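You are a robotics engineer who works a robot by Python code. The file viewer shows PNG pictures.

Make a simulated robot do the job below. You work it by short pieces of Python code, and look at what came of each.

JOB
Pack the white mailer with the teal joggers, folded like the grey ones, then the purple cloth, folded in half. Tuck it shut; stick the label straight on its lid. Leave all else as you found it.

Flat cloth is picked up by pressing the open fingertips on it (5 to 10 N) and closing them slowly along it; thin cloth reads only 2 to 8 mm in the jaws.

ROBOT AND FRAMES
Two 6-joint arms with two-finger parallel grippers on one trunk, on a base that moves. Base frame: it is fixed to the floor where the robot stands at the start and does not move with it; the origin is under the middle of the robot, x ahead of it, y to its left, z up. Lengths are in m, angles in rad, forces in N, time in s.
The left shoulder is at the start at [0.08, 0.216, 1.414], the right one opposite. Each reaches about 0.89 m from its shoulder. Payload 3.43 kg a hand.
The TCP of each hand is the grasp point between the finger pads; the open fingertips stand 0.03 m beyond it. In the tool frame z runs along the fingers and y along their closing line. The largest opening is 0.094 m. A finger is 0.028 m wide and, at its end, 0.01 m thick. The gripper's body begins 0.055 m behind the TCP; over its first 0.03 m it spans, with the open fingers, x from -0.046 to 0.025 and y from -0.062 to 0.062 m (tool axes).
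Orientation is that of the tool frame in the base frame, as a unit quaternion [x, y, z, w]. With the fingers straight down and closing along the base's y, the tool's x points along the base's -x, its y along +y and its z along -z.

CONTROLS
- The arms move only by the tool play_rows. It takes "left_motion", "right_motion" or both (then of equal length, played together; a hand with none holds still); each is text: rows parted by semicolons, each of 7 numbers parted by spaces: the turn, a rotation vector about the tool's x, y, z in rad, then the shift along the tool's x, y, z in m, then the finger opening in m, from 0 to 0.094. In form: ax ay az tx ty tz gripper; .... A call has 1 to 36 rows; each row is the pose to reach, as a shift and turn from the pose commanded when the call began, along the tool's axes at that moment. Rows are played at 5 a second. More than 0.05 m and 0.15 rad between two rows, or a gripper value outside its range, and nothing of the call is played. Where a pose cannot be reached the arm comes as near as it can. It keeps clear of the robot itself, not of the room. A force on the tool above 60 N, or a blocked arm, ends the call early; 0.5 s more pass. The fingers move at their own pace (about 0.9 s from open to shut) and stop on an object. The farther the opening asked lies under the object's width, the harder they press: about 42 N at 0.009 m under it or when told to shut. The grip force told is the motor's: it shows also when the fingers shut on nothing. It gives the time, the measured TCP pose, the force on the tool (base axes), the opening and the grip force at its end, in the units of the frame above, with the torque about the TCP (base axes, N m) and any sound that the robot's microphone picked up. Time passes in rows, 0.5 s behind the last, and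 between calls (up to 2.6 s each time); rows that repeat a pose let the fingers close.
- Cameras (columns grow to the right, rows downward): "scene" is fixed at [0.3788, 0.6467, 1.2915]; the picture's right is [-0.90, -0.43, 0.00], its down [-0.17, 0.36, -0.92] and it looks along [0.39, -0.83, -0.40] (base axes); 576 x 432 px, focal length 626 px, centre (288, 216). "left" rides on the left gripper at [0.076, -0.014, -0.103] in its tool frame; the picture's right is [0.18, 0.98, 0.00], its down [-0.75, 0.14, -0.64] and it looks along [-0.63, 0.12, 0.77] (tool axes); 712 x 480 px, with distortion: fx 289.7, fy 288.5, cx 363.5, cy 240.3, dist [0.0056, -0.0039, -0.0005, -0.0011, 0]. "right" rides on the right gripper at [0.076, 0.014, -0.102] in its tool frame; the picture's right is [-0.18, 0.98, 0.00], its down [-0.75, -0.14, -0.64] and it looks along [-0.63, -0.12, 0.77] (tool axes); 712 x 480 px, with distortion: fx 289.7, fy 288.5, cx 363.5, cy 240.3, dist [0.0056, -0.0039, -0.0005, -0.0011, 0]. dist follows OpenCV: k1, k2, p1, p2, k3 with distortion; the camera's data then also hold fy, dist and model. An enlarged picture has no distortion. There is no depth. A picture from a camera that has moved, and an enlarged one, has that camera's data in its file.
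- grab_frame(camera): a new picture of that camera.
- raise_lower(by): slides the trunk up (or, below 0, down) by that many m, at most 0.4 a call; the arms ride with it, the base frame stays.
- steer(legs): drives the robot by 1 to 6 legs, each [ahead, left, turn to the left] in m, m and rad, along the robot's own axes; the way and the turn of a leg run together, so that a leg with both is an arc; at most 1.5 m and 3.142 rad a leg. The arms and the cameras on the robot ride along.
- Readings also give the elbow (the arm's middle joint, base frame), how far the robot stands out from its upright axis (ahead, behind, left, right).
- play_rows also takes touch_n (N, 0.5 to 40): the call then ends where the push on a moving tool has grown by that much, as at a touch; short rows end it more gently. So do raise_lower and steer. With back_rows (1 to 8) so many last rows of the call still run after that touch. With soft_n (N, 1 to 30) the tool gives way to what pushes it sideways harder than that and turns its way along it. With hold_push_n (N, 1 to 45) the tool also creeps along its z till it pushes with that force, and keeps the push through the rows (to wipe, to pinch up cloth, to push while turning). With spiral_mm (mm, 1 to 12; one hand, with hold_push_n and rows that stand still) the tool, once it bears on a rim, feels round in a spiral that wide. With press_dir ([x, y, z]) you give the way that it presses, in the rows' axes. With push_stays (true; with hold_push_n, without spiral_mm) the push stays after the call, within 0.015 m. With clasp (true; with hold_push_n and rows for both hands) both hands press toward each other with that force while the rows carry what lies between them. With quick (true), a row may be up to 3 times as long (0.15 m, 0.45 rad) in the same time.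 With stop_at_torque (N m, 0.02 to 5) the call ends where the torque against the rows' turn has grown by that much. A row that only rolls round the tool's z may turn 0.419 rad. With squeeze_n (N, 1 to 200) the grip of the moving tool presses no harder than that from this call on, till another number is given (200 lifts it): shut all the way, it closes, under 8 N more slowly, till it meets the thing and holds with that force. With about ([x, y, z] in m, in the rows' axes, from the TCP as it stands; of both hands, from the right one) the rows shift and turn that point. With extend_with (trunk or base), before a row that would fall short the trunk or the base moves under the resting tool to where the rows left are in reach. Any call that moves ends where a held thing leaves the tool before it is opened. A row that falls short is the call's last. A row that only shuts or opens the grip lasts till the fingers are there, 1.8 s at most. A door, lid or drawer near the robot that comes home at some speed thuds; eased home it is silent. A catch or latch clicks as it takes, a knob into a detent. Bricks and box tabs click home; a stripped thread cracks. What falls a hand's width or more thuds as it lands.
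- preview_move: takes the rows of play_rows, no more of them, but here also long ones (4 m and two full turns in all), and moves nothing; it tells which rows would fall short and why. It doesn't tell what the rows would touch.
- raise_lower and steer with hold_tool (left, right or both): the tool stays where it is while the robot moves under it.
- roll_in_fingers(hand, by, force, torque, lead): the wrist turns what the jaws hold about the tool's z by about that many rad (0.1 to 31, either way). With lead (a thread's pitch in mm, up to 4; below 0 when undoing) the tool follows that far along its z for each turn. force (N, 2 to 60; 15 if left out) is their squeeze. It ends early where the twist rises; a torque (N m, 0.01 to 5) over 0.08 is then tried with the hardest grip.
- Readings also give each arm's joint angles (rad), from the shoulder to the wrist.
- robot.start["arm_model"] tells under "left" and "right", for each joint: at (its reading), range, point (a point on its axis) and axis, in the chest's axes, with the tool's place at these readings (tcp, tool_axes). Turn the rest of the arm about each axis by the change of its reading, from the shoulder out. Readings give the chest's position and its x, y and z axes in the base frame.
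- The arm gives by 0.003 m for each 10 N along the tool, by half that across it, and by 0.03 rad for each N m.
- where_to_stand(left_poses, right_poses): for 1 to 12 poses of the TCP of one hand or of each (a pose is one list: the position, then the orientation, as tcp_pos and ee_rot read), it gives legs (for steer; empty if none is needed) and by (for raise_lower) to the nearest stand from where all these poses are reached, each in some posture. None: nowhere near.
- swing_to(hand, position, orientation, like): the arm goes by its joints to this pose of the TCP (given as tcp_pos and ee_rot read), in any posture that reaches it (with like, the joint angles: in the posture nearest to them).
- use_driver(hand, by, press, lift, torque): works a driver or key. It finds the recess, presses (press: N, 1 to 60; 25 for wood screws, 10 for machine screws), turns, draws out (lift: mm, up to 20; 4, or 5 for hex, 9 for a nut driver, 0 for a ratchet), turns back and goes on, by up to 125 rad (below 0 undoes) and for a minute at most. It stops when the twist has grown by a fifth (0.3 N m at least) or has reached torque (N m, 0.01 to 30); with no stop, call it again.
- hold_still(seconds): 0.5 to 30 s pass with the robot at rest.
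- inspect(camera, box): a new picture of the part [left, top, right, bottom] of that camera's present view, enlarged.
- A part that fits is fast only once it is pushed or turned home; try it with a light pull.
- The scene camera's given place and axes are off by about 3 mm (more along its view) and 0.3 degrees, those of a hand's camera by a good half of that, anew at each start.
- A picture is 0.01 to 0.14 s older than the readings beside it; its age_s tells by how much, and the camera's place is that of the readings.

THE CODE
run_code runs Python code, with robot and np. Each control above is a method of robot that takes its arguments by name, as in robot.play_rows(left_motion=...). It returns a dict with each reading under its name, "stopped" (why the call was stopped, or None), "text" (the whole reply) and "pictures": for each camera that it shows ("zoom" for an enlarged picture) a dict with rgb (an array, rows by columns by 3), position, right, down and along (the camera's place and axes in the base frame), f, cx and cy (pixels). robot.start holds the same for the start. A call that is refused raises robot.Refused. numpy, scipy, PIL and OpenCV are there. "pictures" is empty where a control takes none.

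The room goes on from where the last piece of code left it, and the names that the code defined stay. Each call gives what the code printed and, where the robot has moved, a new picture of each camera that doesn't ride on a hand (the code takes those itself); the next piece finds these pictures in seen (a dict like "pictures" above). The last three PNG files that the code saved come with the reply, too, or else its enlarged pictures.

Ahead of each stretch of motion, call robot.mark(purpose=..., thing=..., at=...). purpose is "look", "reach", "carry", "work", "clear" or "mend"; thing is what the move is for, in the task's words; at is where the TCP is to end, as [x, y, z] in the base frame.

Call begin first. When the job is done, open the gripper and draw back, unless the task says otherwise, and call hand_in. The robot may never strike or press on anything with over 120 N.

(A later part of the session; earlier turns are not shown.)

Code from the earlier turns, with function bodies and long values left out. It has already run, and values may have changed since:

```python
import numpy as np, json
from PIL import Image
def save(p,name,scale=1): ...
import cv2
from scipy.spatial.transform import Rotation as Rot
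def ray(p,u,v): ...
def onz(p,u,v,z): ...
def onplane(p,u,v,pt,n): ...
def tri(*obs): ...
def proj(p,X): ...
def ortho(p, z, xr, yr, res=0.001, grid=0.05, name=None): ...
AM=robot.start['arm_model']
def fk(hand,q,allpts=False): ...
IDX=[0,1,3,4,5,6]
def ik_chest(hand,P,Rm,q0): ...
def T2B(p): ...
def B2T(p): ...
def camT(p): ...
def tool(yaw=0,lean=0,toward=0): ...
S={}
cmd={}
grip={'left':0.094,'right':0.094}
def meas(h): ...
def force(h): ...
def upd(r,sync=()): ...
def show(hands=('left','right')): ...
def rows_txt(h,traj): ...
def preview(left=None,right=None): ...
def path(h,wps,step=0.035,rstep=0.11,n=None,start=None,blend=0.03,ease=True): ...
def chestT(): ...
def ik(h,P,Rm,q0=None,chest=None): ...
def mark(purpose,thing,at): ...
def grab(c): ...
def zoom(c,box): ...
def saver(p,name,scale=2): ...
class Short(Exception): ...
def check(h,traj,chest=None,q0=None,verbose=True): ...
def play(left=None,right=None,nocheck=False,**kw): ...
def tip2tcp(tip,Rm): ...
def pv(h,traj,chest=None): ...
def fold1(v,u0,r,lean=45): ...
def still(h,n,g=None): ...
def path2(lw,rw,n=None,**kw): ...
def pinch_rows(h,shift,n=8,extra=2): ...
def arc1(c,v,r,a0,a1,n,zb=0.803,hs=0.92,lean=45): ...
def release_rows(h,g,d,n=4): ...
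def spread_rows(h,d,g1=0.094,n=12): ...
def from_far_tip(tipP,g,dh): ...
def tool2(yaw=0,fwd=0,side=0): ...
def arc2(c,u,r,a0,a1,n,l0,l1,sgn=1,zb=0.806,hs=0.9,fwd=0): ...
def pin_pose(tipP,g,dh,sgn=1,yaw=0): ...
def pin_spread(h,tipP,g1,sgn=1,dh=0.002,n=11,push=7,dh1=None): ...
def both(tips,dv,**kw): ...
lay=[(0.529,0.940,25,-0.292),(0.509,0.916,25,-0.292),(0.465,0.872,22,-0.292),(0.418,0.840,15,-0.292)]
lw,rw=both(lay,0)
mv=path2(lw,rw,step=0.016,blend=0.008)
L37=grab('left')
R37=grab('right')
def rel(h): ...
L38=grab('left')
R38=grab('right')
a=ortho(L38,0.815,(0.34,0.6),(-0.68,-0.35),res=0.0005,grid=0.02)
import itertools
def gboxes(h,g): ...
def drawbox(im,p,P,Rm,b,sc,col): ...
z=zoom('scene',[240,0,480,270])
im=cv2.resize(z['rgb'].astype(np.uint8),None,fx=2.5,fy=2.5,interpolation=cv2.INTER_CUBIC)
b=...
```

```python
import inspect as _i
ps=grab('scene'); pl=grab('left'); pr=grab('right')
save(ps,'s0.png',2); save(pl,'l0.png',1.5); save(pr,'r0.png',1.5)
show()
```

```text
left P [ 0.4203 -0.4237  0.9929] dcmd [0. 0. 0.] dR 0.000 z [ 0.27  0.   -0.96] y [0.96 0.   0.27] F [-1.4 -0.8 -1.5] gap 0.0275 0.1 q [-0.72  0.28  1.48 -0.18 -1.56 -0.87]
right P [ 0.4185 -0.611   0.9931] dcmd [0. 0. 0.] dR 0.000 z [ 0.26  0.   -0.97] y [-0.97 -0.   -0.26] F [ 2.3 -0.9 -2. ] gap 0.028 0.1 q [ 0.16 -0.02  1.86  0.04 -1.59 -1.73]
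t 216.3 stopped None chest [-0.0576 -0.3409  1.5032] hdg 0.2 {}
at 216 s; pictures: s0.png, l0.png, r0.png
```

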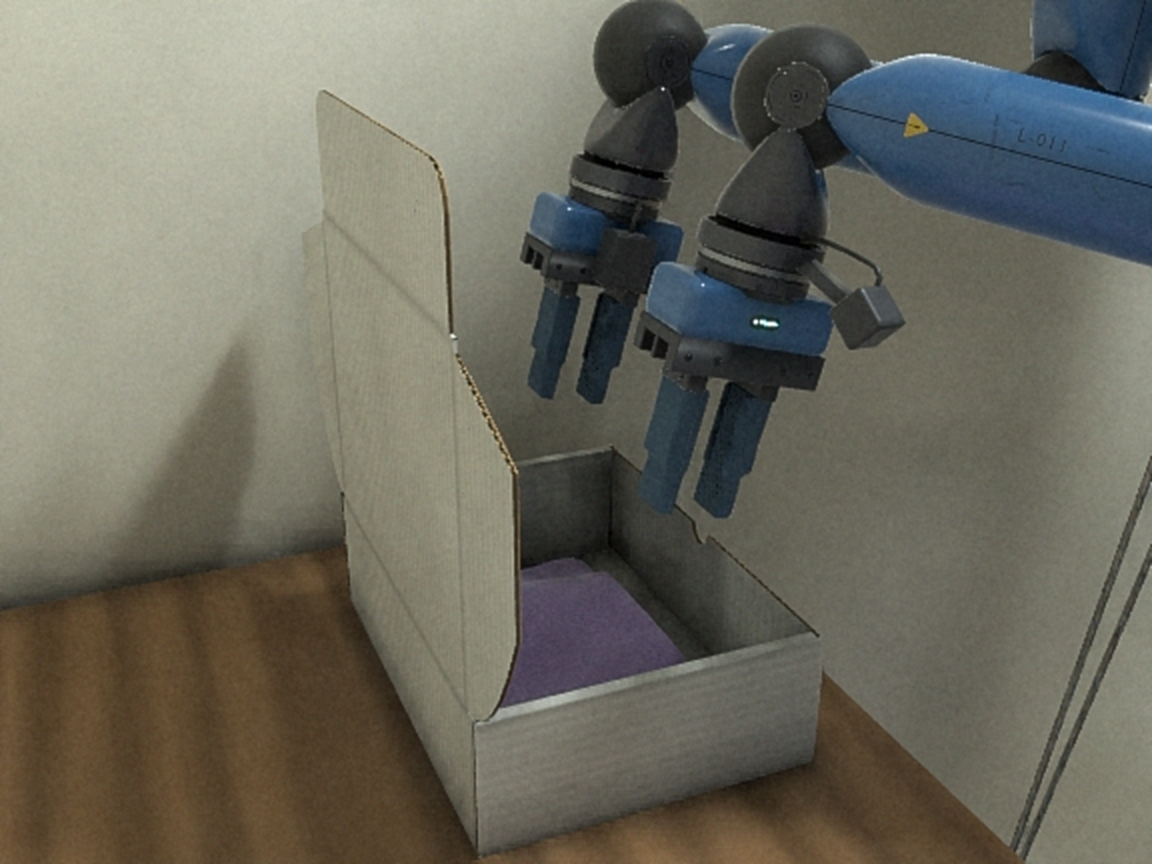

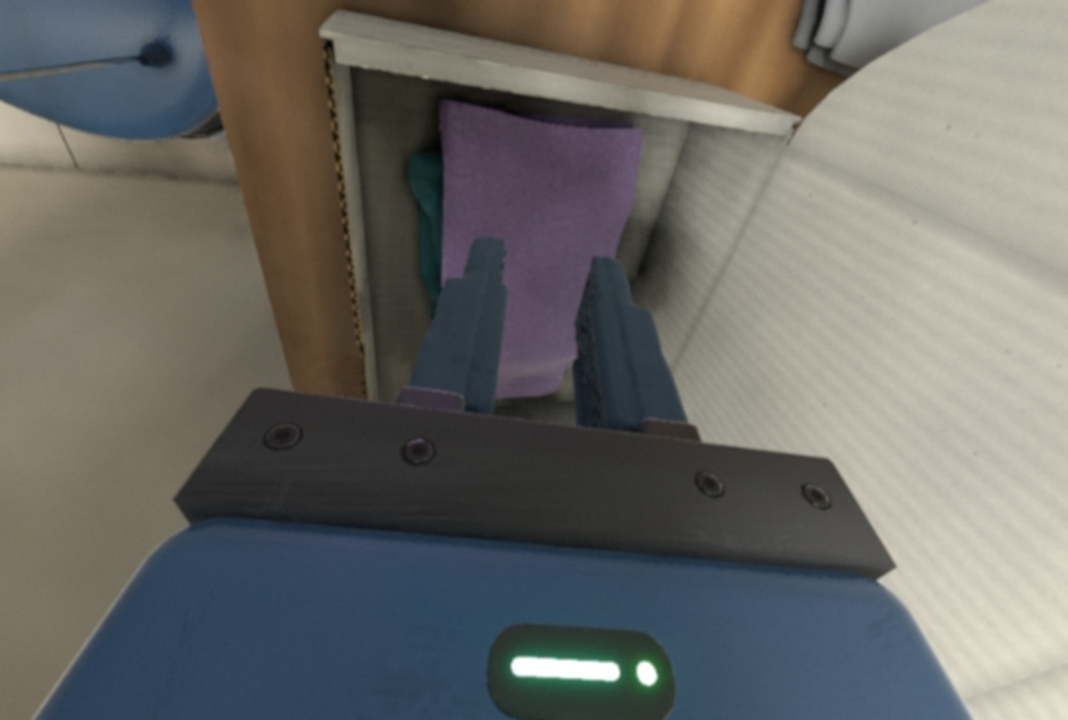

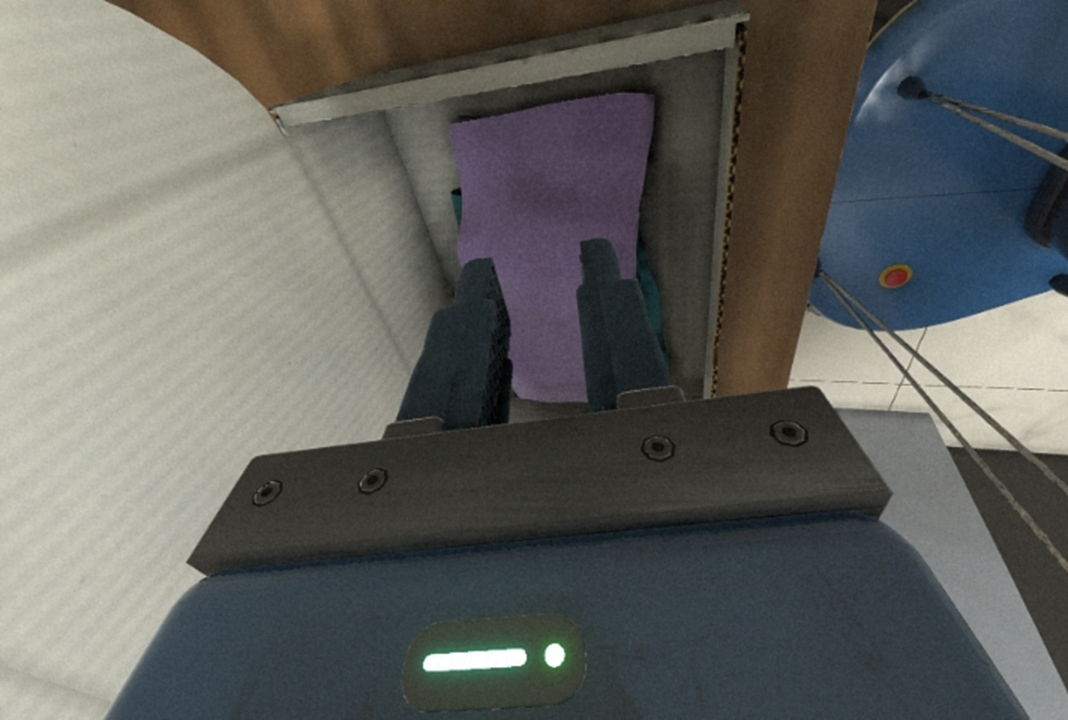

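```python
ZA=zoom('scene',[190,150,310,270]); ZB=zoom('scene',[190,280,310,400]); ZC=zoom('scene',[130,30,250,150])
for p,n in((ZA,'za.png'),(ZB,'zb.png'),(ZC,'zc.png')): print(p['rgb'].shape); save(p,n,1.5)
print(S['text'] if 'text' in S else S.keys())
print(AM['left']['range'],IDX)
```

```text
(432, 576, 3)
(432, 576, 3)
(432, 576, 3)
dict_keys(['stopped', 't', 'left_tcp_pos', 'left_ee_rot', 'left_wrist_force', 'left_ft_torque', 'left_finger_gap', 'left_finger_force', 'left_joint angles', 'left_elbow', 'right_tcp_pos', 'right_ee_rot', 'right_wrist_force', 'right_ft_torque', 'right_finger_gap', 'right_finger_force', 'right_joint angles', 'right_elbow', 'trunk travel left (down, up)', 'robot x, y, heading', 'stands out', 'chest position', 'chest axes', 'arm_model', 'left hand out of reach, approached as far as the arm can', "left joints allow a turn about the tool's z of", "right joints allow a turn about the tool's z of", 'left_mean force', 'right_mean force'])
[[-1.8675, 1.8675], [-1.15192, 2.16421], [0.0, 0.0], [0.03491, 2.56563], [-2.86234, 2.86234], [-2.00713, 2.00713], [-3.00197, 3.00197]] [0, 1, 3, 4, 5, 6]
at 216 s; pictures: za.png, zb.png, zc.png
```

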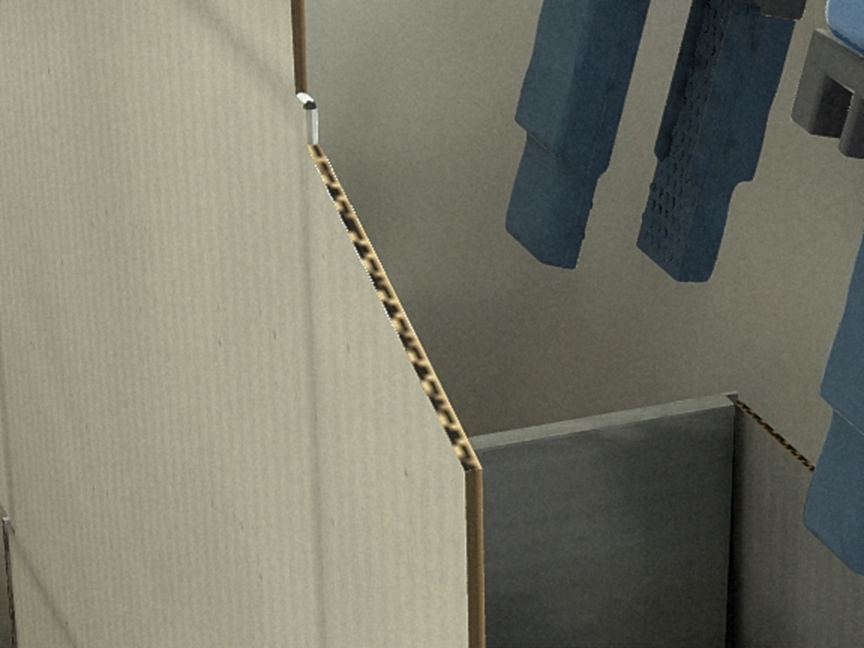

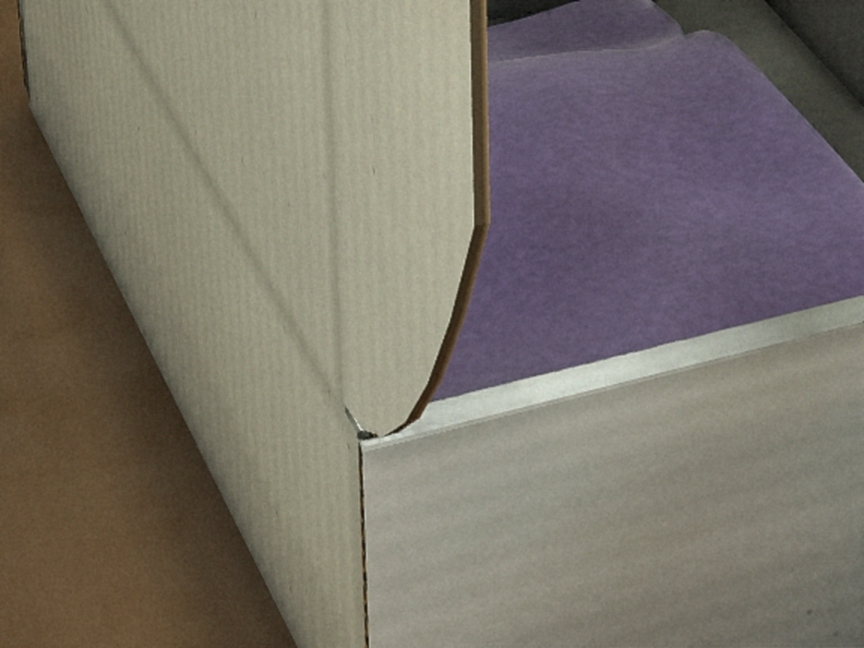

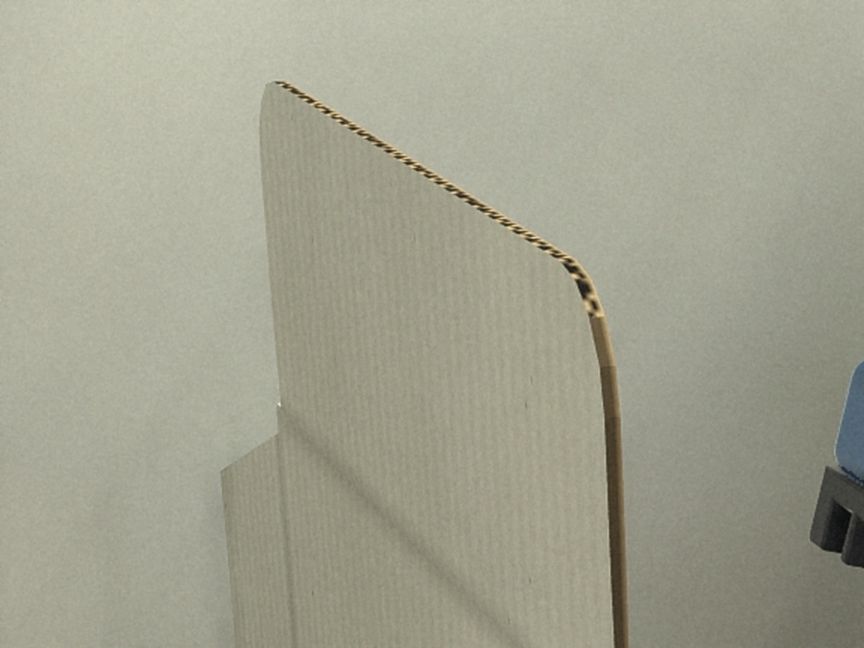

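```python
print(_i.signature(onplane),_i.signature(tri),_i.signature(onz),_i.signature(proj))
ZL=zoom('left',[480,0,660,120]); save(ZL,'zl.png',1.5)
ZR=zoom('right',[60,0,240,120]); save(ZR,'zr.png',1.5)
for u0 in (0.571,0.574):
  print('u',u0)
  for nm,p,x,y in (('rimBL',ZB,361,440),('botBL',ps,478*.75,856*.75),('crease low',ZB,341,398),('wing low',ZB,474,226),('wing tip',ZA,466,471),('wing root',ZA,309,147),('tuck root',ZA,296,93),('crease mid',ZA,315,400),('tuckTL',ZC,565,262),('tuck side',ZC,607,418),('tuckTR',ZC,272,82),('Rroot',ZC,278,433),('Rtip',ZC,220,471),('Rtuck',ZC,279,404)):
    print(nm,np.round(onplane(p,x/1.5,y/1.5,np.array([u0,0,0]),np.array([1.,0,0])),4))
```

```text
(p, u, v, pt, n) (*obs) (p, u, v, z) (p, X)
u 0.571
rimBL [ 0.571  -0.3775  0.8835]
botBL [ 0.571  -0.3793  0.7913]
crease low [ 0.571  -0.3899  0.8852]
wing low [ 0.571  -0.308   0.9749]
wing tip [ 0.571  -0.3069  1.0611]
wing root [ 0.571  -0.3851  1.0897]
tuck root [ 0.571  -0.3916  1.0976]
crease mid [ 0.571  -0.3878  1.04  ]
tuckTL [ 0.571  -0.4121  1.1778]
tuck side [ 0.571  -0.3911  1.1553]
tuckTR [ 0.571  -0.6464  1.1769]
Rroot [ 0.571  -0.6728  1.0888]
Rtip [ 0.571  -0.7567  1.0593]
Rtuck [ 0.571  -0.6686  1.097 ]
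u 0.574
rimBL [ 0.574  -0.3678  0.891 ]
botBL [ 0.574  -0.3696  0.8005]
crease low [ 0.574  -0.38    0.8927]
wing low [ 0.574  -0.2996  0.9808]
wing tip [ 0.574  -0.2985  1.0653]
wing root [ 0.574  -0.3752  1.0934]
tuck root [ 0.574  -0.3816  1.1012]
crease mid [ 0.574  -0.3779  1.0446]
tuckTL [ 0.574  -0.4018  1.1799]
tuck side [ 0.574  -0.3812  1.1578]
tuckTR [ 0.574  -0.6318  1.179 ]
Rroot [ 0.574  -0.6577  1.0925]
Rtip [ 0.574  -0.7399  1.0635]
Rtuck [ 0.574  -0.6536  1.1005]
at 216 s; pictures: zl.png, zr.png
```

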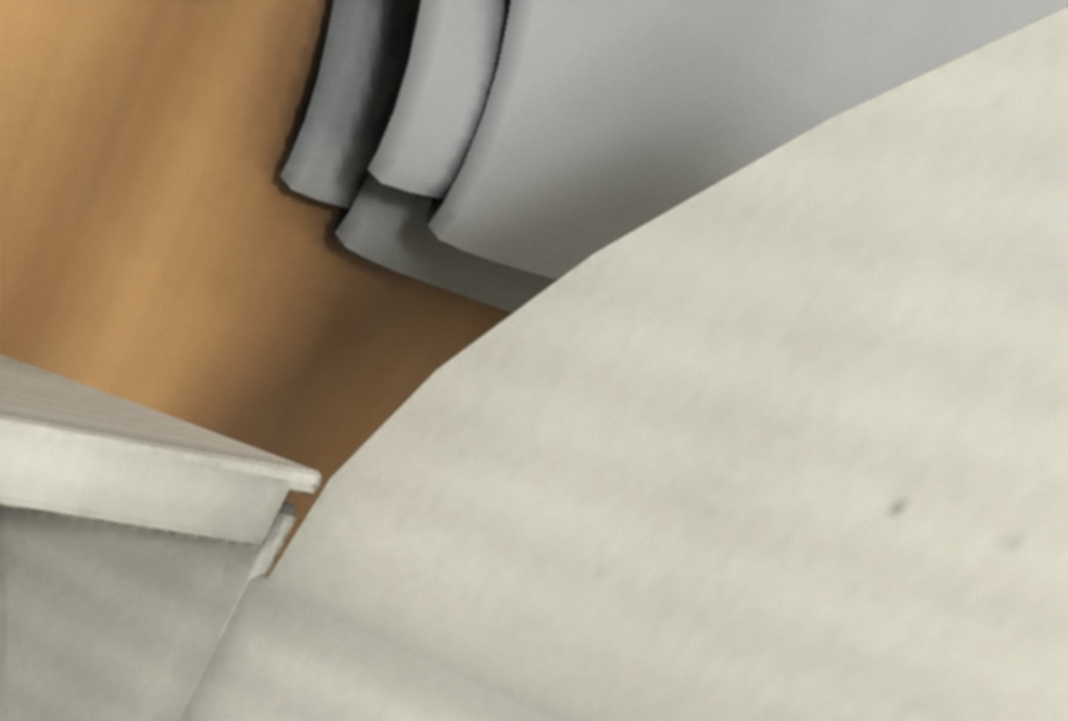

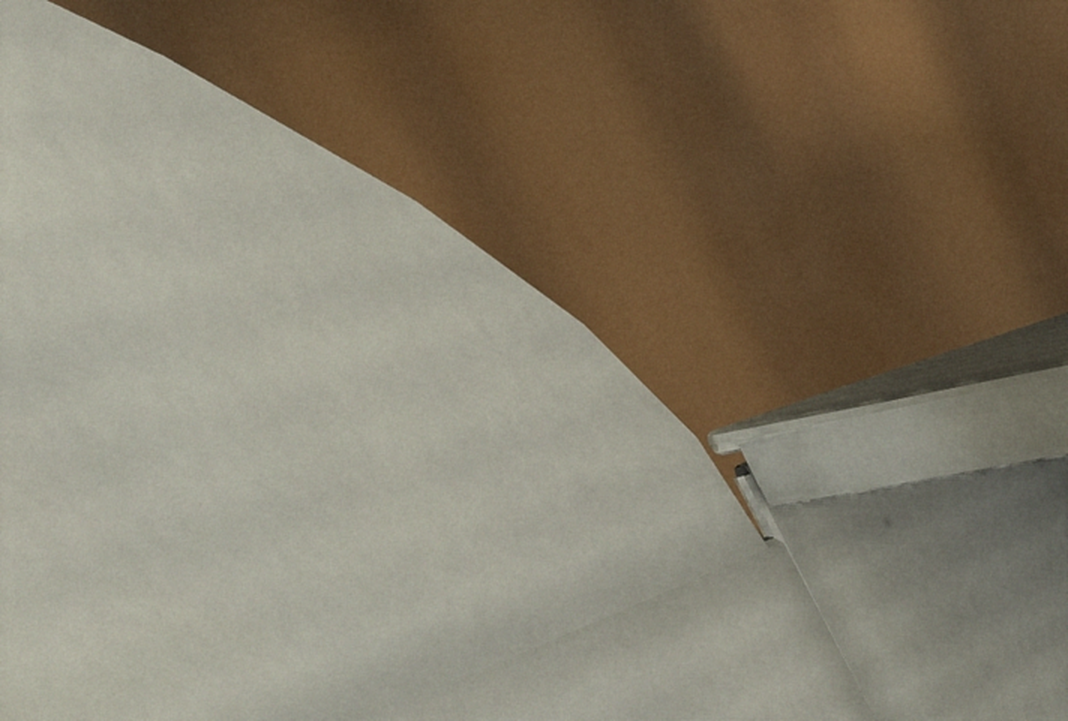

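```python
HU,HZ=0.5725,0.8905; VL,VR=-0.379,-0.657; LL=0.209; TL=0.079; WW=0.078
def Rzd(a): return Rot.from_euler('z',a,degrees=True).as_matrix()
def Ryd(a): return Rot.from_euler('y',a,degrees=True).as_matrix()
def panels(al=90,thl=0,thr=0,ph=0,d=0.004):
    a=np.radians(al);e=np.array([-np.cos(a),0,np.sin(a)]);n=np.array([-np.sin(a),0,-np.cos(a)]);V=np.array([0,1.,0]);H=np.array([HU,0,HZ])
    out={}
    s,v=np.meshgrid(np.arange(0,LL+1e-6,d),np.linspace(VR,VL,70));out['lid']=H+s.ravel()[:,None]*e+v.ravel()[:,None]*V
    f=np.radians(ph);t=np.cos(f)*e+np.sin(f)*n
    s,v=np.meshgrid(np.linspace(0,TL,21),np.linspace(VR+0.003,VL-0.003,69));out['tuck']=H+LL*e+s.ravel()[:,None]*t+v.ravel()[:,None]*V
    s,r=np.meshgrid(np.arange(0,LL,d/2),np.linspace(0,WW,21));s=s.ravel();r=r.ravel()
    k=(s<=0.203-r*0.36)&(s>=np.interp(r,[0,0.02,0.04,0.06,0.078],[0.002,0.008,0.024,0.05,0.09]));s=s[k];r=r[k]
    for nm,v0,sg,th in(('wl',VL,1,thl),('wr',VR,-1,thr)):
        t=np.radians(th);w=sg*np.cos(t)*V+np.sin(t)*n;out[nm]=H+v0*V+s[:,None]*e+r[:,None]*w
    uu=np.linspace(0.358,0.574,55);vv=np.linspace(-0.666,-0.369,75)
    out['rim']=np.array([(u,v,0.889) for u in uu for v in(-0.666,-0.658,-0.378,-0.369)]+[(u,v,0.889) for u in(0.358,0.362) for v in vv])
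    return out
def gdist(h,P,Rm,g,pts):
    q=(pts-P)@Rm;res={}
    for nm,b in gboxes(h,g).items():
        b=np.array(b);c=b.mean(1);hw=(b[:,1]-b[:,0])/2;dd=np.abs(q-c)-hw
        res[nm]=(np.linalg.norm(np.maximum(dd,0),axis=1)+np.minimum(dd.max(1),0)).min()
    return res
def gpts(h,P,Rm,g):
    out=[]
    for nm,b in gboxes(h,g).items():
        if nm=='ball':
            c=np.array([0,0,-0.205]);out+= [c+0.042*np.array(d_)/np.linalg.norm(d_) for d_ in itertools.product((-1,0,1),repeat=3) if any(d_)]
        else: out+=list(itertools.product(*[np.linspace(a,b_,3) for a,b_ in b]))
    return P+np.array(out)@Rm.T
def clear(h,row,pan,skip=()):
    P,Rm,g=row;o={}
    for k,pts in pan.items():
        if k in skip: continue
        d=gdist(h,P,Rm,g,pts);m=min(d,key=d.get);o[k]=(round(float(d[m]),3),m)
    o['wall']=round(float(gpts(h,P,Rm,g)[:,1].min()+0.758),3)
    return o
def hh(lrow,rrow): 
    d=gdist('left',*lrow,gpts('right',*rrow));return round(float(min(d.values())),3)
LAM=58
def lwing(th,r=0.043,z=1.018,back=0,g=0):
    Rm=Rzd(th)@tool2(-90,0,-LAM);t=np.radians(th);w=np.array([-np.sin(t),np.cos(t),0])
    return (tip2tcp(np.array([HU,VL,z])+r*w,Rm)-back*Rm[:,2],Rm,g)
tr=[lwing(t) for t in range(0,141,5)]
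for ch in (None,(-0.0576,-0.341,1.45,0),(-0.0576,-0.341,1.40,0)):
    check('left',[lwing(0,back=0.06)]+tr,chest=ch)
    for fw in (15,25):
        Rr=tool2(-90,fw,-5)
        print(' fw',fw,end=' ');check('right',[(tip2tcp((0.56,-0.70,z),Rr),Rr,0.05) for z in(1.11,1.04)]+[(tip2tcp((0.56,-0.56,z),Rr),Rr,0.05) for z in(1.19,1.15)],chest=ch)
for t in (0,90,120,130,140): print(t,clear('left',lwing(t,g=0.002),panels(90,t),skip=('wl',)))
print(S['stands out'],S['trunk travel left (down, up)'])
```

```text
left n 30 err 0.0060 margins [1.02 1.17 0.18 1.84 0.4  0.99] maxdq 0.33 elbow [ 0.06 -0.36  1.14] [ 0.27 -0.11  1.31]
 fw 15 right n 4 err 0.0634 margins [1.49 1.57 0.76 0.   0.   1.09] maxdq 0.37 elbow [ 0.19 -0.63  1.19] [ 0.24 -0.58  1.21]
 fw 25 right n 4 err 0.0616 margins [1.49 1.46 0.64 0.   0.05 1.07] maxdq 0.47 elbow [ 0.16 -0.62  1.17] [ 0.22 -0.58  1.2 ]
left n 30 err 0.0000 margins [1.02 1.18 0.65 1.84 0.31 1.26] maxdq 0.2 elbow [ 0.07 -0.33  1.09] [ 0.25 -0.11  1.22]
 fw 15 right n 4 err 0.0722 margins [1.5  1.59 0.7  0.   0.   1.14] maxdq 0.33 elbow [ 0.2  -0.64  1.14] [ 0.25 -0.58  1.17]
 fw 25 right n 4 err 0.0595 margins [1.49 1.51 0.59 0.   0.   1.11] maxdq 0.37 elbow [ 0.17 -0.63  1.12] [ 0.23 -0.58  1.16]
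left n 30 err 0.0000 margins [1.02 1.22 0.62 1.82 0.23 1.42] maxdq 0.16 elbow [ 0.08 -0.33  1.04] [ 0.26 -0.11  1.16]
 fw 15 right n 4 err 0.3691 margins [1.59 1.54 0.55 2.05 0.   0.  ] maxdq 0.63 elbow [ 0.23 -0.62  1.11] [ 0.26 -0.57  1.13]
 fw 25 right n 4 err 0.0668 margins [1.49 1.57 0.55 0.   0.   1.15] maxdq 0.31 elbow [ 0.19 -0.64  1.08] [ 0.25 -0.58  1.12]
0 {'lid': (0.036, 'f+tip'), 'tuck': (0.079, 'f+tip'), 'wr': (0.314, 'f+tip'), 'rim': (0.124, 'f+tip'), 'wall': 0.415}
90 {'lid': (0.036, 'f-tip'), 'tuck': (0.078, 'f-tip'), 'wr': (0.247, 'rail'), 'rim': (0.105, 'cam'), 'wall': 0.325}
120 {'lid': (0.025, 'f-tip'), 'tuck': (0.066, 'rail'), 'wr': (0.187, 'rail'), 'rim': (0.11, 'cam'), 'wall': 0.22}
130 {'lid': (0.02, 'f-tip'), 'tuck': (0.049, 'rail'), 'wr': (0.163, 'rail'), 'rim': (0.118, 'cam'), 'wall': 0.183}
140 {'lid': (0.015, 'f-tip'), 'tuck': (0.032, 'rail'), 'wr': (0.133, 'body'), 'rim': (0.122, 'f+tip'), 'wall': 0.152}
[0.51, 0.38, 0.35, 0.38] [-0.835, 0.005]
at 216 s; pictures: none, as the robot has not moved
```

```python
def best_q(h,P,Rm,chest=None,seeds=None):
    q0=np.array(S[h+'_joint angles'],float);out=[]
    for s in seeds:
        q=np.array(s,float);q,e=ik(h,P,Rm,q,chest);q,e=ik(h,P,Rm,q,chest);out.append((e,q))
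    return min(out,key=lambda x:x[0])
print(S['right_joint angles'])
for cu in (-0.0576,-0.12,0.0):
  ch=(cu,-0.341,1.503,0);print('chest u',cu)
  for (u,v,z) in((0.56,-0.70,1.04),(0.56,-0.70,1.10),(0.52,-0.62,1.04),(0.56,-0.56,1.15),(0.56,-0.56,1.19),(0.50,-0.56,1.10)):
    s=''
    for fw in(10,15,20,25,30,35,40,50):
        Rr=tool2(-90,fw,0);q=np.array(S['right_joint angles'],float);q[6]=1.4;q[5]=-1.7
        e,q=best_q('right',tip2tcp((u,v,z),Rr),Rr,ch,[q]);s+=' %d:%s'%(fw,'%.2f'%(q[5]+2.007) if e<0.002 else ' -- ')
    print((u,v,z),s)
```

```text
[0.162, -0.017, 0.0, 1.864, 0.042, -1.587, -1.728]
chest u -0.0576
(0.56, -0.7, 1.04)  10:0.27 15:0.33 20:0.40 25:0.48 30:0.57 35:0.66 40:0.77 50:0.99
(0.56, -0.7, 1.1)  10:0.11 15:0.17 20:0.24 25:0.31 30:0.40 35:0.49 40:0.59 50:0.81
(0.52, -0.62, 1.04)  10:0.18 15:0.26 20:0.34 25:0.43 30:0.53 35:0.64 40:0.76 50:1.01
(0.56, -0.56, 1.15)  10: --  15:0.01 20:0.08 25:0.16 30:0.25 35:0.34 40:0.45 50:0.69
(0.56, -0.56, 1.19)  10: --  15: --  20: --  25:0.05 30:0.13 35:0.23 40:0.33 50:0.56
(0.5, -0.56, 1.1)  10: --  15:0.06 20:0.14 25:0.23 30:0.34 35:0.45 40:0.57 50:0.83
chest u -0.12
(0.56, -0.7, 1.04)  10:0.41 15:0.46 20:0.51 25:0.58 30:0.66 35:0.75 40:0.84 50:1.05
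(0.56, -0.7, 1.1)  10:0.25 15:0.30 20:0.35 25:0.42 30:0.49 35:0.58 40:0.67 50:0.88
(0.52, -0.62, 1.04)  10:0.29 15:0.35 20:0.42 25:0.50 30:0.59 35:0.69 40:0.80 50:1.04
(0.56, -0.56, 1.15)  10:0.09 15:0.14 20:0.20 25:0.27 30:0.34 35:0.43 40:0.53 50:0.75
(0.56, -0.56, 1.19)  10:-0.00 15:0.04 20:0.10 25:0.17 30:0.24 35:0.33 40:0.42 50:0.63
(0.5, -0.56, 1.1)  10:0.08 15:0.15 20:0.22 25:0.30 30:0.39 35:0.50 40:0.61 50:0.85
chest u 0.0
(0.56, -0.7, 1.04)  10:0.18 15:0.25 20:0.33 25:0.42 30:0.51 35:0.61 40:0.72 50:0.95
(0.56, -0.7, 1.1)  10:0.01 15:0.08 20:0.16 25:0.24 30:0.33 35:0.43 40:0.54 50:0.77
(0.52, -0.62, 1.04)  10:0.12 15:0.20 20:0.29 25:0.40 30:0.50 35:0.62 40:0.75 50:1.01
(0.56, -0.56, 1.15)  10: --  15: --  20:-0.00 25:0.08 30:0.18 35:0.29 40:0.40 50:0.66
(0.56, -0.56, 1.19)  10: --  15: --  20: --  25: --  30:0.05 35:0.15 40:0.27 50:0.52
(0.5, -0.56, 1.1)  10: --  15:-0.00 20:0.09 25:0.19 30:0.31 35:0.43 40:0.56 50:0.85
at 216 s; pictures: none, as the robot has not moved
```

```python
LAM=55
g0=0.03
pre=lwing(0,back=0.07,g=g0);gr=lwing(0,g=g0)
lw=[(np.array([0.47,-0.29,1.06]),tool2(-90,5,-40),g0),(pre[0]+[-0.01,0.005,0.003],pre[1],g0),lwing(0,back=0.045,g=g0)]
RR=tool2(-90,15,-4);GR=0.05
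def rtip(u,v,z,Rm=None,g=None):
    Rm=RR if Rm is None else Rm;g=GR if g is None else g
    # (u,v,z): middle of the far finger's inner tip edge
    return (tip2tcp(np.array([u,v,z])-Rm[:,1]*g/2*np.sign(Rm[0,1]),Rm),Rm,g)
hov=rtip(0.595,-0.703,1.115)
rw=[(np.array([0.44,-0.64,1.08]),tool2(10,15,0),0.04),(np.array([0.49,-0.685,1.13]),tool2(-60,15,0),GR),hov]
T=path2(lw,rw,step=0.03,rstep=0.135,blend=0.02)
for h in T: check(h,T[h])
pan=panels()
for i in range(len(T['left'])):
    a=clear('left',T['left'][i],pan);b=clear('right',T['right'][i],pan)
    ma=min((v[0],k,v[1]) for k,v in a.items() if k!='wall');mb=min((v[0],k,v[1]) for k,v in b.items() if k!='wall')
    print(i,ma,mb,b['wall'],hh(T['left'][i],T['right'][i]))
print(preview(**T))
```

```text
left n 25 err 0.0000 margins [1.16 1.35 0.88 1.9  0.32 1.39] maxdq 0.08 elbow [ 0.12 -0.21  1.16] [ 0.26 -0.11  1.23]
right n 25 err 0.0000 margins [1.57 1.14 0.59 2.78 0.07 1.32] maxdq 0.14 elbow [ 0.05 -0.61  1.14] [ 0.23 -0.56  1.21]
0 (0.076, 'rim', 'f-tip') (0.079, 'rim', 'f+tip') 0.04 0.098
1 (0.077, 'rim', 'f-tip') (0.086, 'rim', 'f+tip') 0.039 0.112
2 (0.08, 'rim', 'f-tip') (0.093, 'rim', 'f+tip') 0.039 0.127
3 (0.084, 'rim', 'f-tip') (0.101, 'rim', 'f+tip') 0.042 0.145
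4 (0.09, 'rim', 'f-tip') (0.105, 'lid', 'rail') 0.046 0.163
5 (0.089, 'wl', 'rail') (0.105, 'lid', 'rail') 0.051 0.179
6 (0.084, 'wl', 'rail') (0.105, 'lid', 'f-tip') 0.058 0.193
7 (0.08, 'wl', 'rail') (0.105, 'lid', 'f-tip') 0.067 0.208
8 (0.076, 'wl', 'rail') (0.105, 'lid', 'f-tip') 0.067 0.224
9 (0.075, 'wl', 'rail') (0.102, 'tuck', 'motor') 0.064 0.241
10 (0.074, 'wl', 'rail') (0.101, 'tuck', 'motor') 0.061 0.26
11 (0.076, 'wl', 'rail') (0.098, 'tuck', 'motor') 0.059 0.276
12 (0.071, 'wl', 'f+') (0.092, 'tuck', 'motor') 0.054 0.286
13 (0.064, 'wl', 'f+') (0.085, 'tuck', 'motor') 0.047 0.296
14 (0.055, 'wl', 'f+') (0.079, 'tuck', 'motor') 0.042 0.307
15 (0.045, 'wl', 'f+') (0.072, 'lid', 'f+tip') 0.037 0.317
16 (0.036, 'wl', 'f+') (0.064, 'lid', 'f+tip') 0.034 0.324
17 (0.026, 'wl', 'f+tip') (0.056, 'lid', 'f+tip') 0.031 0.325
18 (0.016, 'wl', 'f+tip') (0.049, 'lid', 'f+tip') 0.028 0.328
19 (0.012, 'wl', 'f+tip') (0.045, 'tuck', 'f+') 0.025 0.332
20 (0.014, 'wl', 'f+tip') (0.036, 'tuck', 'f+') 0.021 0.332
21 (0.013, 'wl', 'f+tip') (0.019, 'tuck', 'f+') 0.018 0.33
22 (0.012, 'wl', 'f+tip') (0.019, 'tuck', 'f+') 0.016 0.329
23 (0.014, 'wl', 'f+tip') (0.027, 'tuck', 'f+') 0.015 0.328
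24 (0.015, 'wl', 'f-tip') (0.028, 'tuck', 'rail') 0.015 0.327
right hand would fall short: row 25 (row 25: joint 6 at its end (1 is at the shoulder); short by 0.003 m and 1.955 rad; another posture of the arm reaches the last pose; with extend_with the robot looks for a place from which the rows are in reach)
None
at 216 s; pictures: scene
```

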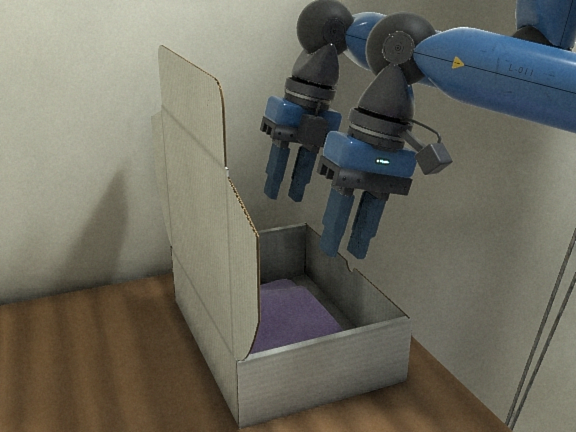

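```python
rw=[(np.array([0.44,-0.64,1.07]),tool2(10,16,0),0.04),(np.array([0.495,-0.685,1.12]),tool2(-60,16,0),GR)]
lw=[(np.array([0.47,-0.29,1.06]),tool2(-90,5,-40),g0),(pre[0]+[-0.008,0.005,0.003],pre[1],g0),lwing(0,back=0.055,g=g0)]
T=path2(lw,rw,step=0.03,rstep=0.135,blend=0.02)
pan=panels()
print(min(min(v[0] for k,v in clear('left',r_,pan).items() if k!='wall') for r_ in T['left']))
txt=robot.preview_move(left_motion=rows_txt('left',T['left']),right_motion=rows_txt('right',T['right']))['text'];print(txt)
if 'short' not in txt:
    mark('reach',"mailer's left lid wing",T['left'][-1][0])
    r=play(**T)
    L50=grab('left');R50=grab('right');save(L50,'l.png',1.5);save(R50,'r.png',1.5)
    Z50=zoom('scene',[190,130,390,280]);save(Z50,'z.png',1.5)
```

```text
0.012
every row is in reach
>> ["left joints allow a turn about the tool's z of: [1.396, -4.538]", "right joints allow a turn about the tool's z of: [2.094, -3.665]"]
left P [ 0.5723 -0.2664  1.0669] dcmd [-0.0002 -0.      0.0001] dR 0.002 z [-0.   -0.82 -0.57] y [ 1. -0. -0.] F [-0.1  2.1 -1. ] gap 0.0305 0.0 q [ 0.04  0.6   0.97  0.96 -1.61 -1.61]
right P [ 0.4952 -0.6847  1.1208] dcmd [0.0002 0.0003 0.0008] dR 0.005 z [ 0.28 -0.   -0.96] y [0.83 0.5  0.24] F [0.5 0.8 0.2] gap 0.0483 0.0 q [ 0.3   0.32  1.84  0.09 -1.89  0.79]
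t 221.0 stopped None chest [-0.0577 -0.3409  1.5032] hdg 0.2 {}
at 221 s; pictures: scene, l.png, r.png, z.png
```

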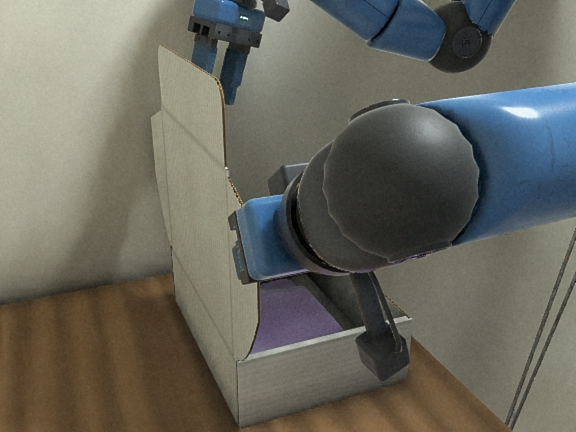

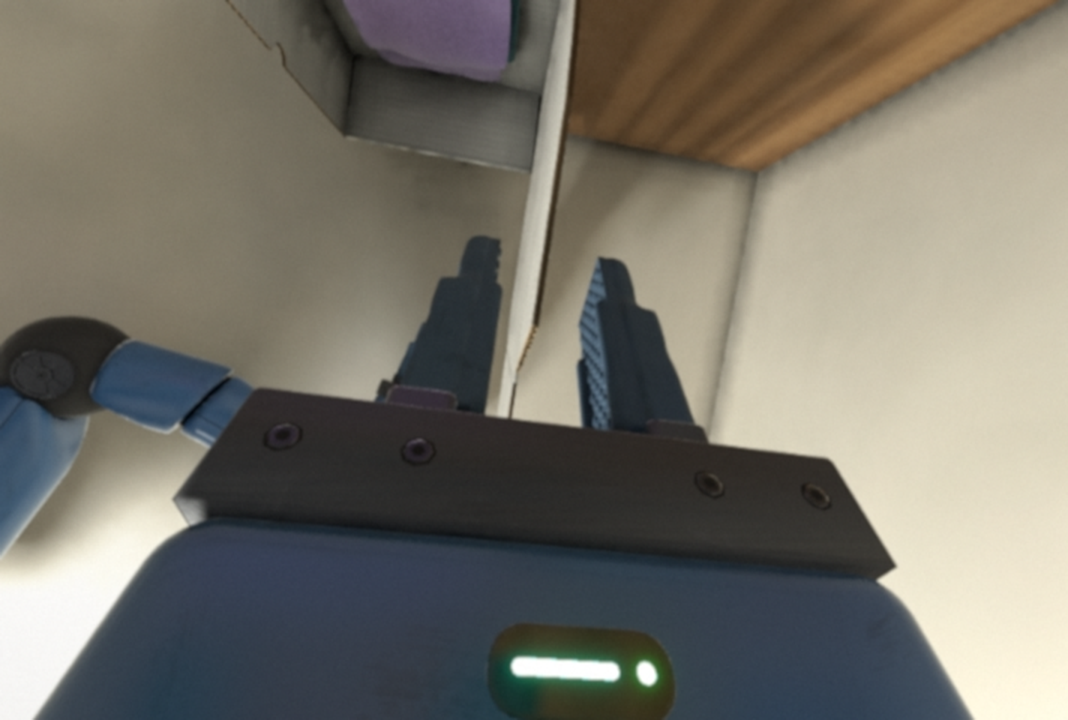

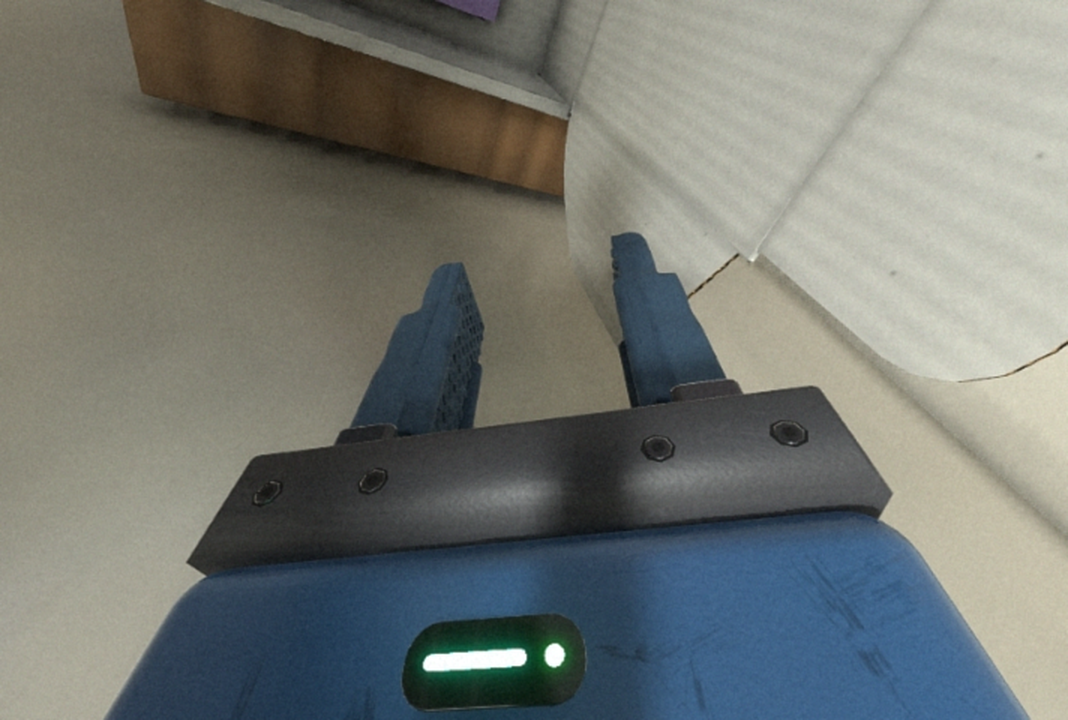

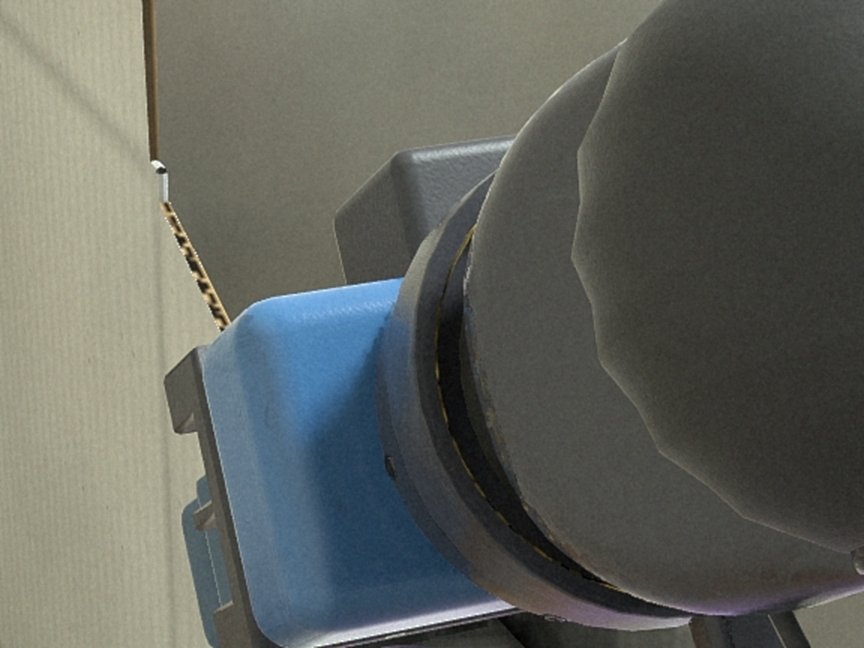

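```python
print(tri((L50,536/1.5,327/1.5),(ZA,474/1.5,468/1.5)))
print(tri((L50,516/1.5,376/1.5),(ZA,314/1.5,146/1.5)))
print('Rroot',tri((R50,739/1.5,253/1.5),(ZC,279/1.5,433/1.5)))
for nm,x,y in(('Rroot',739,253),('tuckroot',761,254),('corner',752,261),('hinge',570,117),('tucktop',1010,374),('tuckside',870,345)):
    print(nm,onplane(R50,x/1.5,y/1.5,np.array([0.573,0,0]),np.array([1.,0,0])).round(4))
print('wall',[onz(R50,x/1.5,y/1.5,0.8).round(4) for x,y in((142,93),(560,197))])
```

```text
(array([ 0.5719, -0.3005,  1.0646]), [0.0001, 0.0001])
(array([ 0.5722, -0.3767,  1.0932]), [0.0006, 0.0006])
Rroot (array([ 0.5737, -0.6572,  1.0924]), [0.0002, 0.0002])
Rroot [ 0.573  -0.657   1.0928]
tuckroot [ 0.573  -0.6522  1.1015]
corner [ 0.573 -0.656  1.1  ]
hinge [ 0.573  -0.6665  0.8937]
tucktop [ 0.573  -0.6374  1.1765]
tuckside [ 0.573  -0.6515  1.1511]
wall [array([ 0.3005, -0.7545,  0.8   ]), array([ 0.6296, -0.7545,  0.8   ])]
at 221 s; pictures: none, as the robot has not moved
```

```python
HU=0.572;VL=-0.3785
gr=lwing(0,g=g0)
mark('reach',"mailer's left lid wing",gr[0])
t=path('left',[(gr[0],gr[1],0.014)],step=0.02)+[(gr[0],gr[1],0.0)]*2
r=play(left=t,squeeze_n=15)
L51=grab('left');save(L51,'l.png',1.5)
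```

```text
>> ['left_mean force: [0.56, 1.35, 0.24]', 'right_mean force: [-0.66, 0.65, 0.56]', "left joints allow a turn about the tool's z of: [1.222, -4.538]"]
left P [ 0.5719 -0.3115  1.0347] dcmd [-0.0001 -0.0006 -0.0005] dR 0.009 z [ 0.01 -0.82 -0.58] y [1.   0.01 0.  ] F [1.4 0.3 0.5] gap 0.0065 33.1 q [-0.04  0.61  0.84  0.96 -1.47 -1.65]
t 223.3 stopped None chest [-0.0574 -0.341   1.5032] hdg 0.2 {}
at 223 s; pictures: scene, l.png
```

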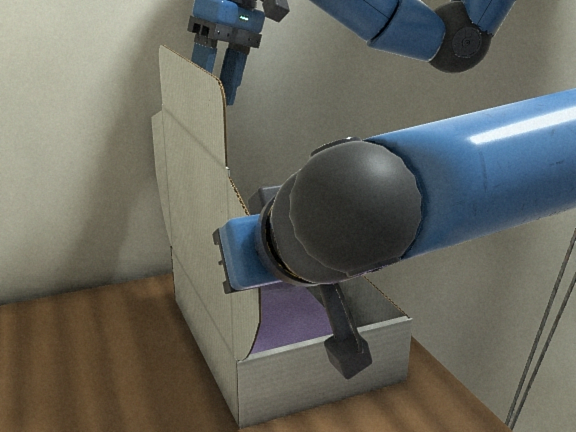

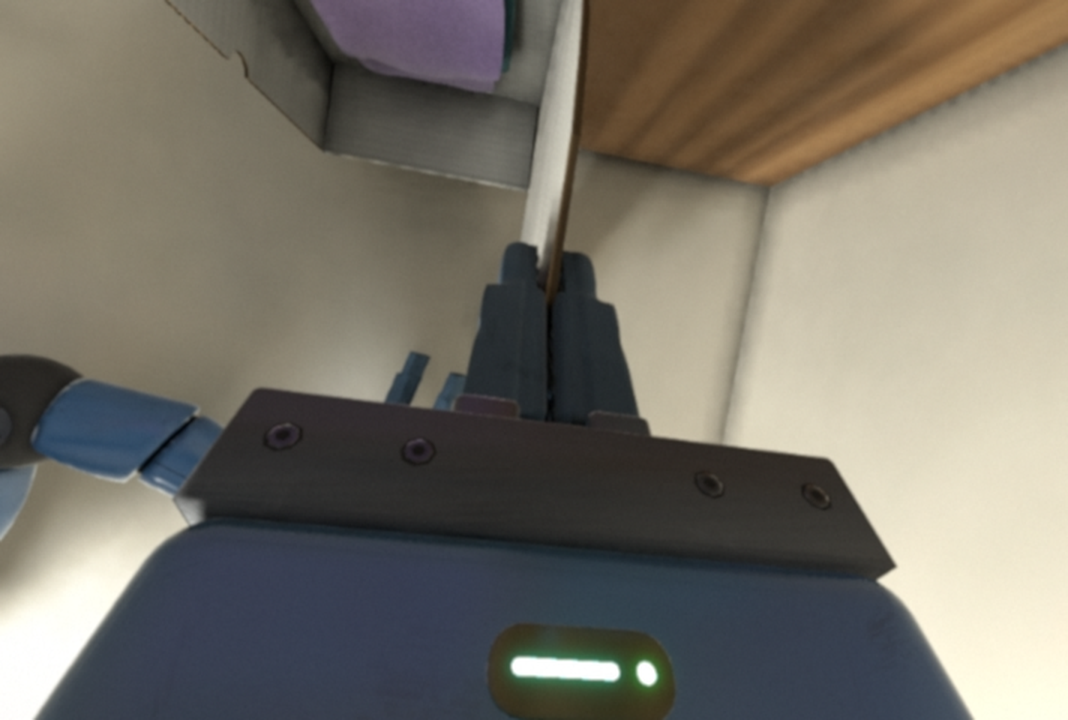

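```python
def ease(n,a=None):
    t=np.arange(1,n+1)/n;a=min(0.3,2/n) if a is None else a;vm=1/(1-a)
    return np.where(t<a,vm*t*t/(2*a),np.where(t>1-a,1-vm*(1-t)**2/(2*a),vm*(t-a/2)))
t=[lwing(120*x) for x in ease(20)]
txt=robot.preview_move(left_motion=rows_txt('left',t))['text'];print(txt, min(hh(r_,(cmd['right'][0],cmd['right'][1],GR)) for r_ in t))
if 'short' not in txt:
    mark('work',"mailer's left lid wing",t[-1][0])
    r=play(left=t)
    L52=grab('left');R52=grab('right');save(L52,'l.png',1.5);save(R52,'r.png',1.5);S52=grab('scene');save(S52,'s.png',2)
```

```text
every row is in reach 0.064
>> ["left joints allow a turn about the tool's z of: [4.363, -1.571]"]
left P [ 0.5135 -0.4126  1.0351] dcmd [-0.     -0.0003 -0.0001] dR 0.005 z [ 0.71  0.41 -0.57] y [-0.5   0.87  0.  ] F [-2.1 -2.4 -2.6] gap 0.0065 33.1 q [-0.82  0.45  1.11 -0.95 -1.38  1.45]
t 227.6 stopped None chest [-0.0574 -0.3413  1.5032] hdg 0.2 {}
at 228 s; pictures: scene, l.png, r.png, s.png
```

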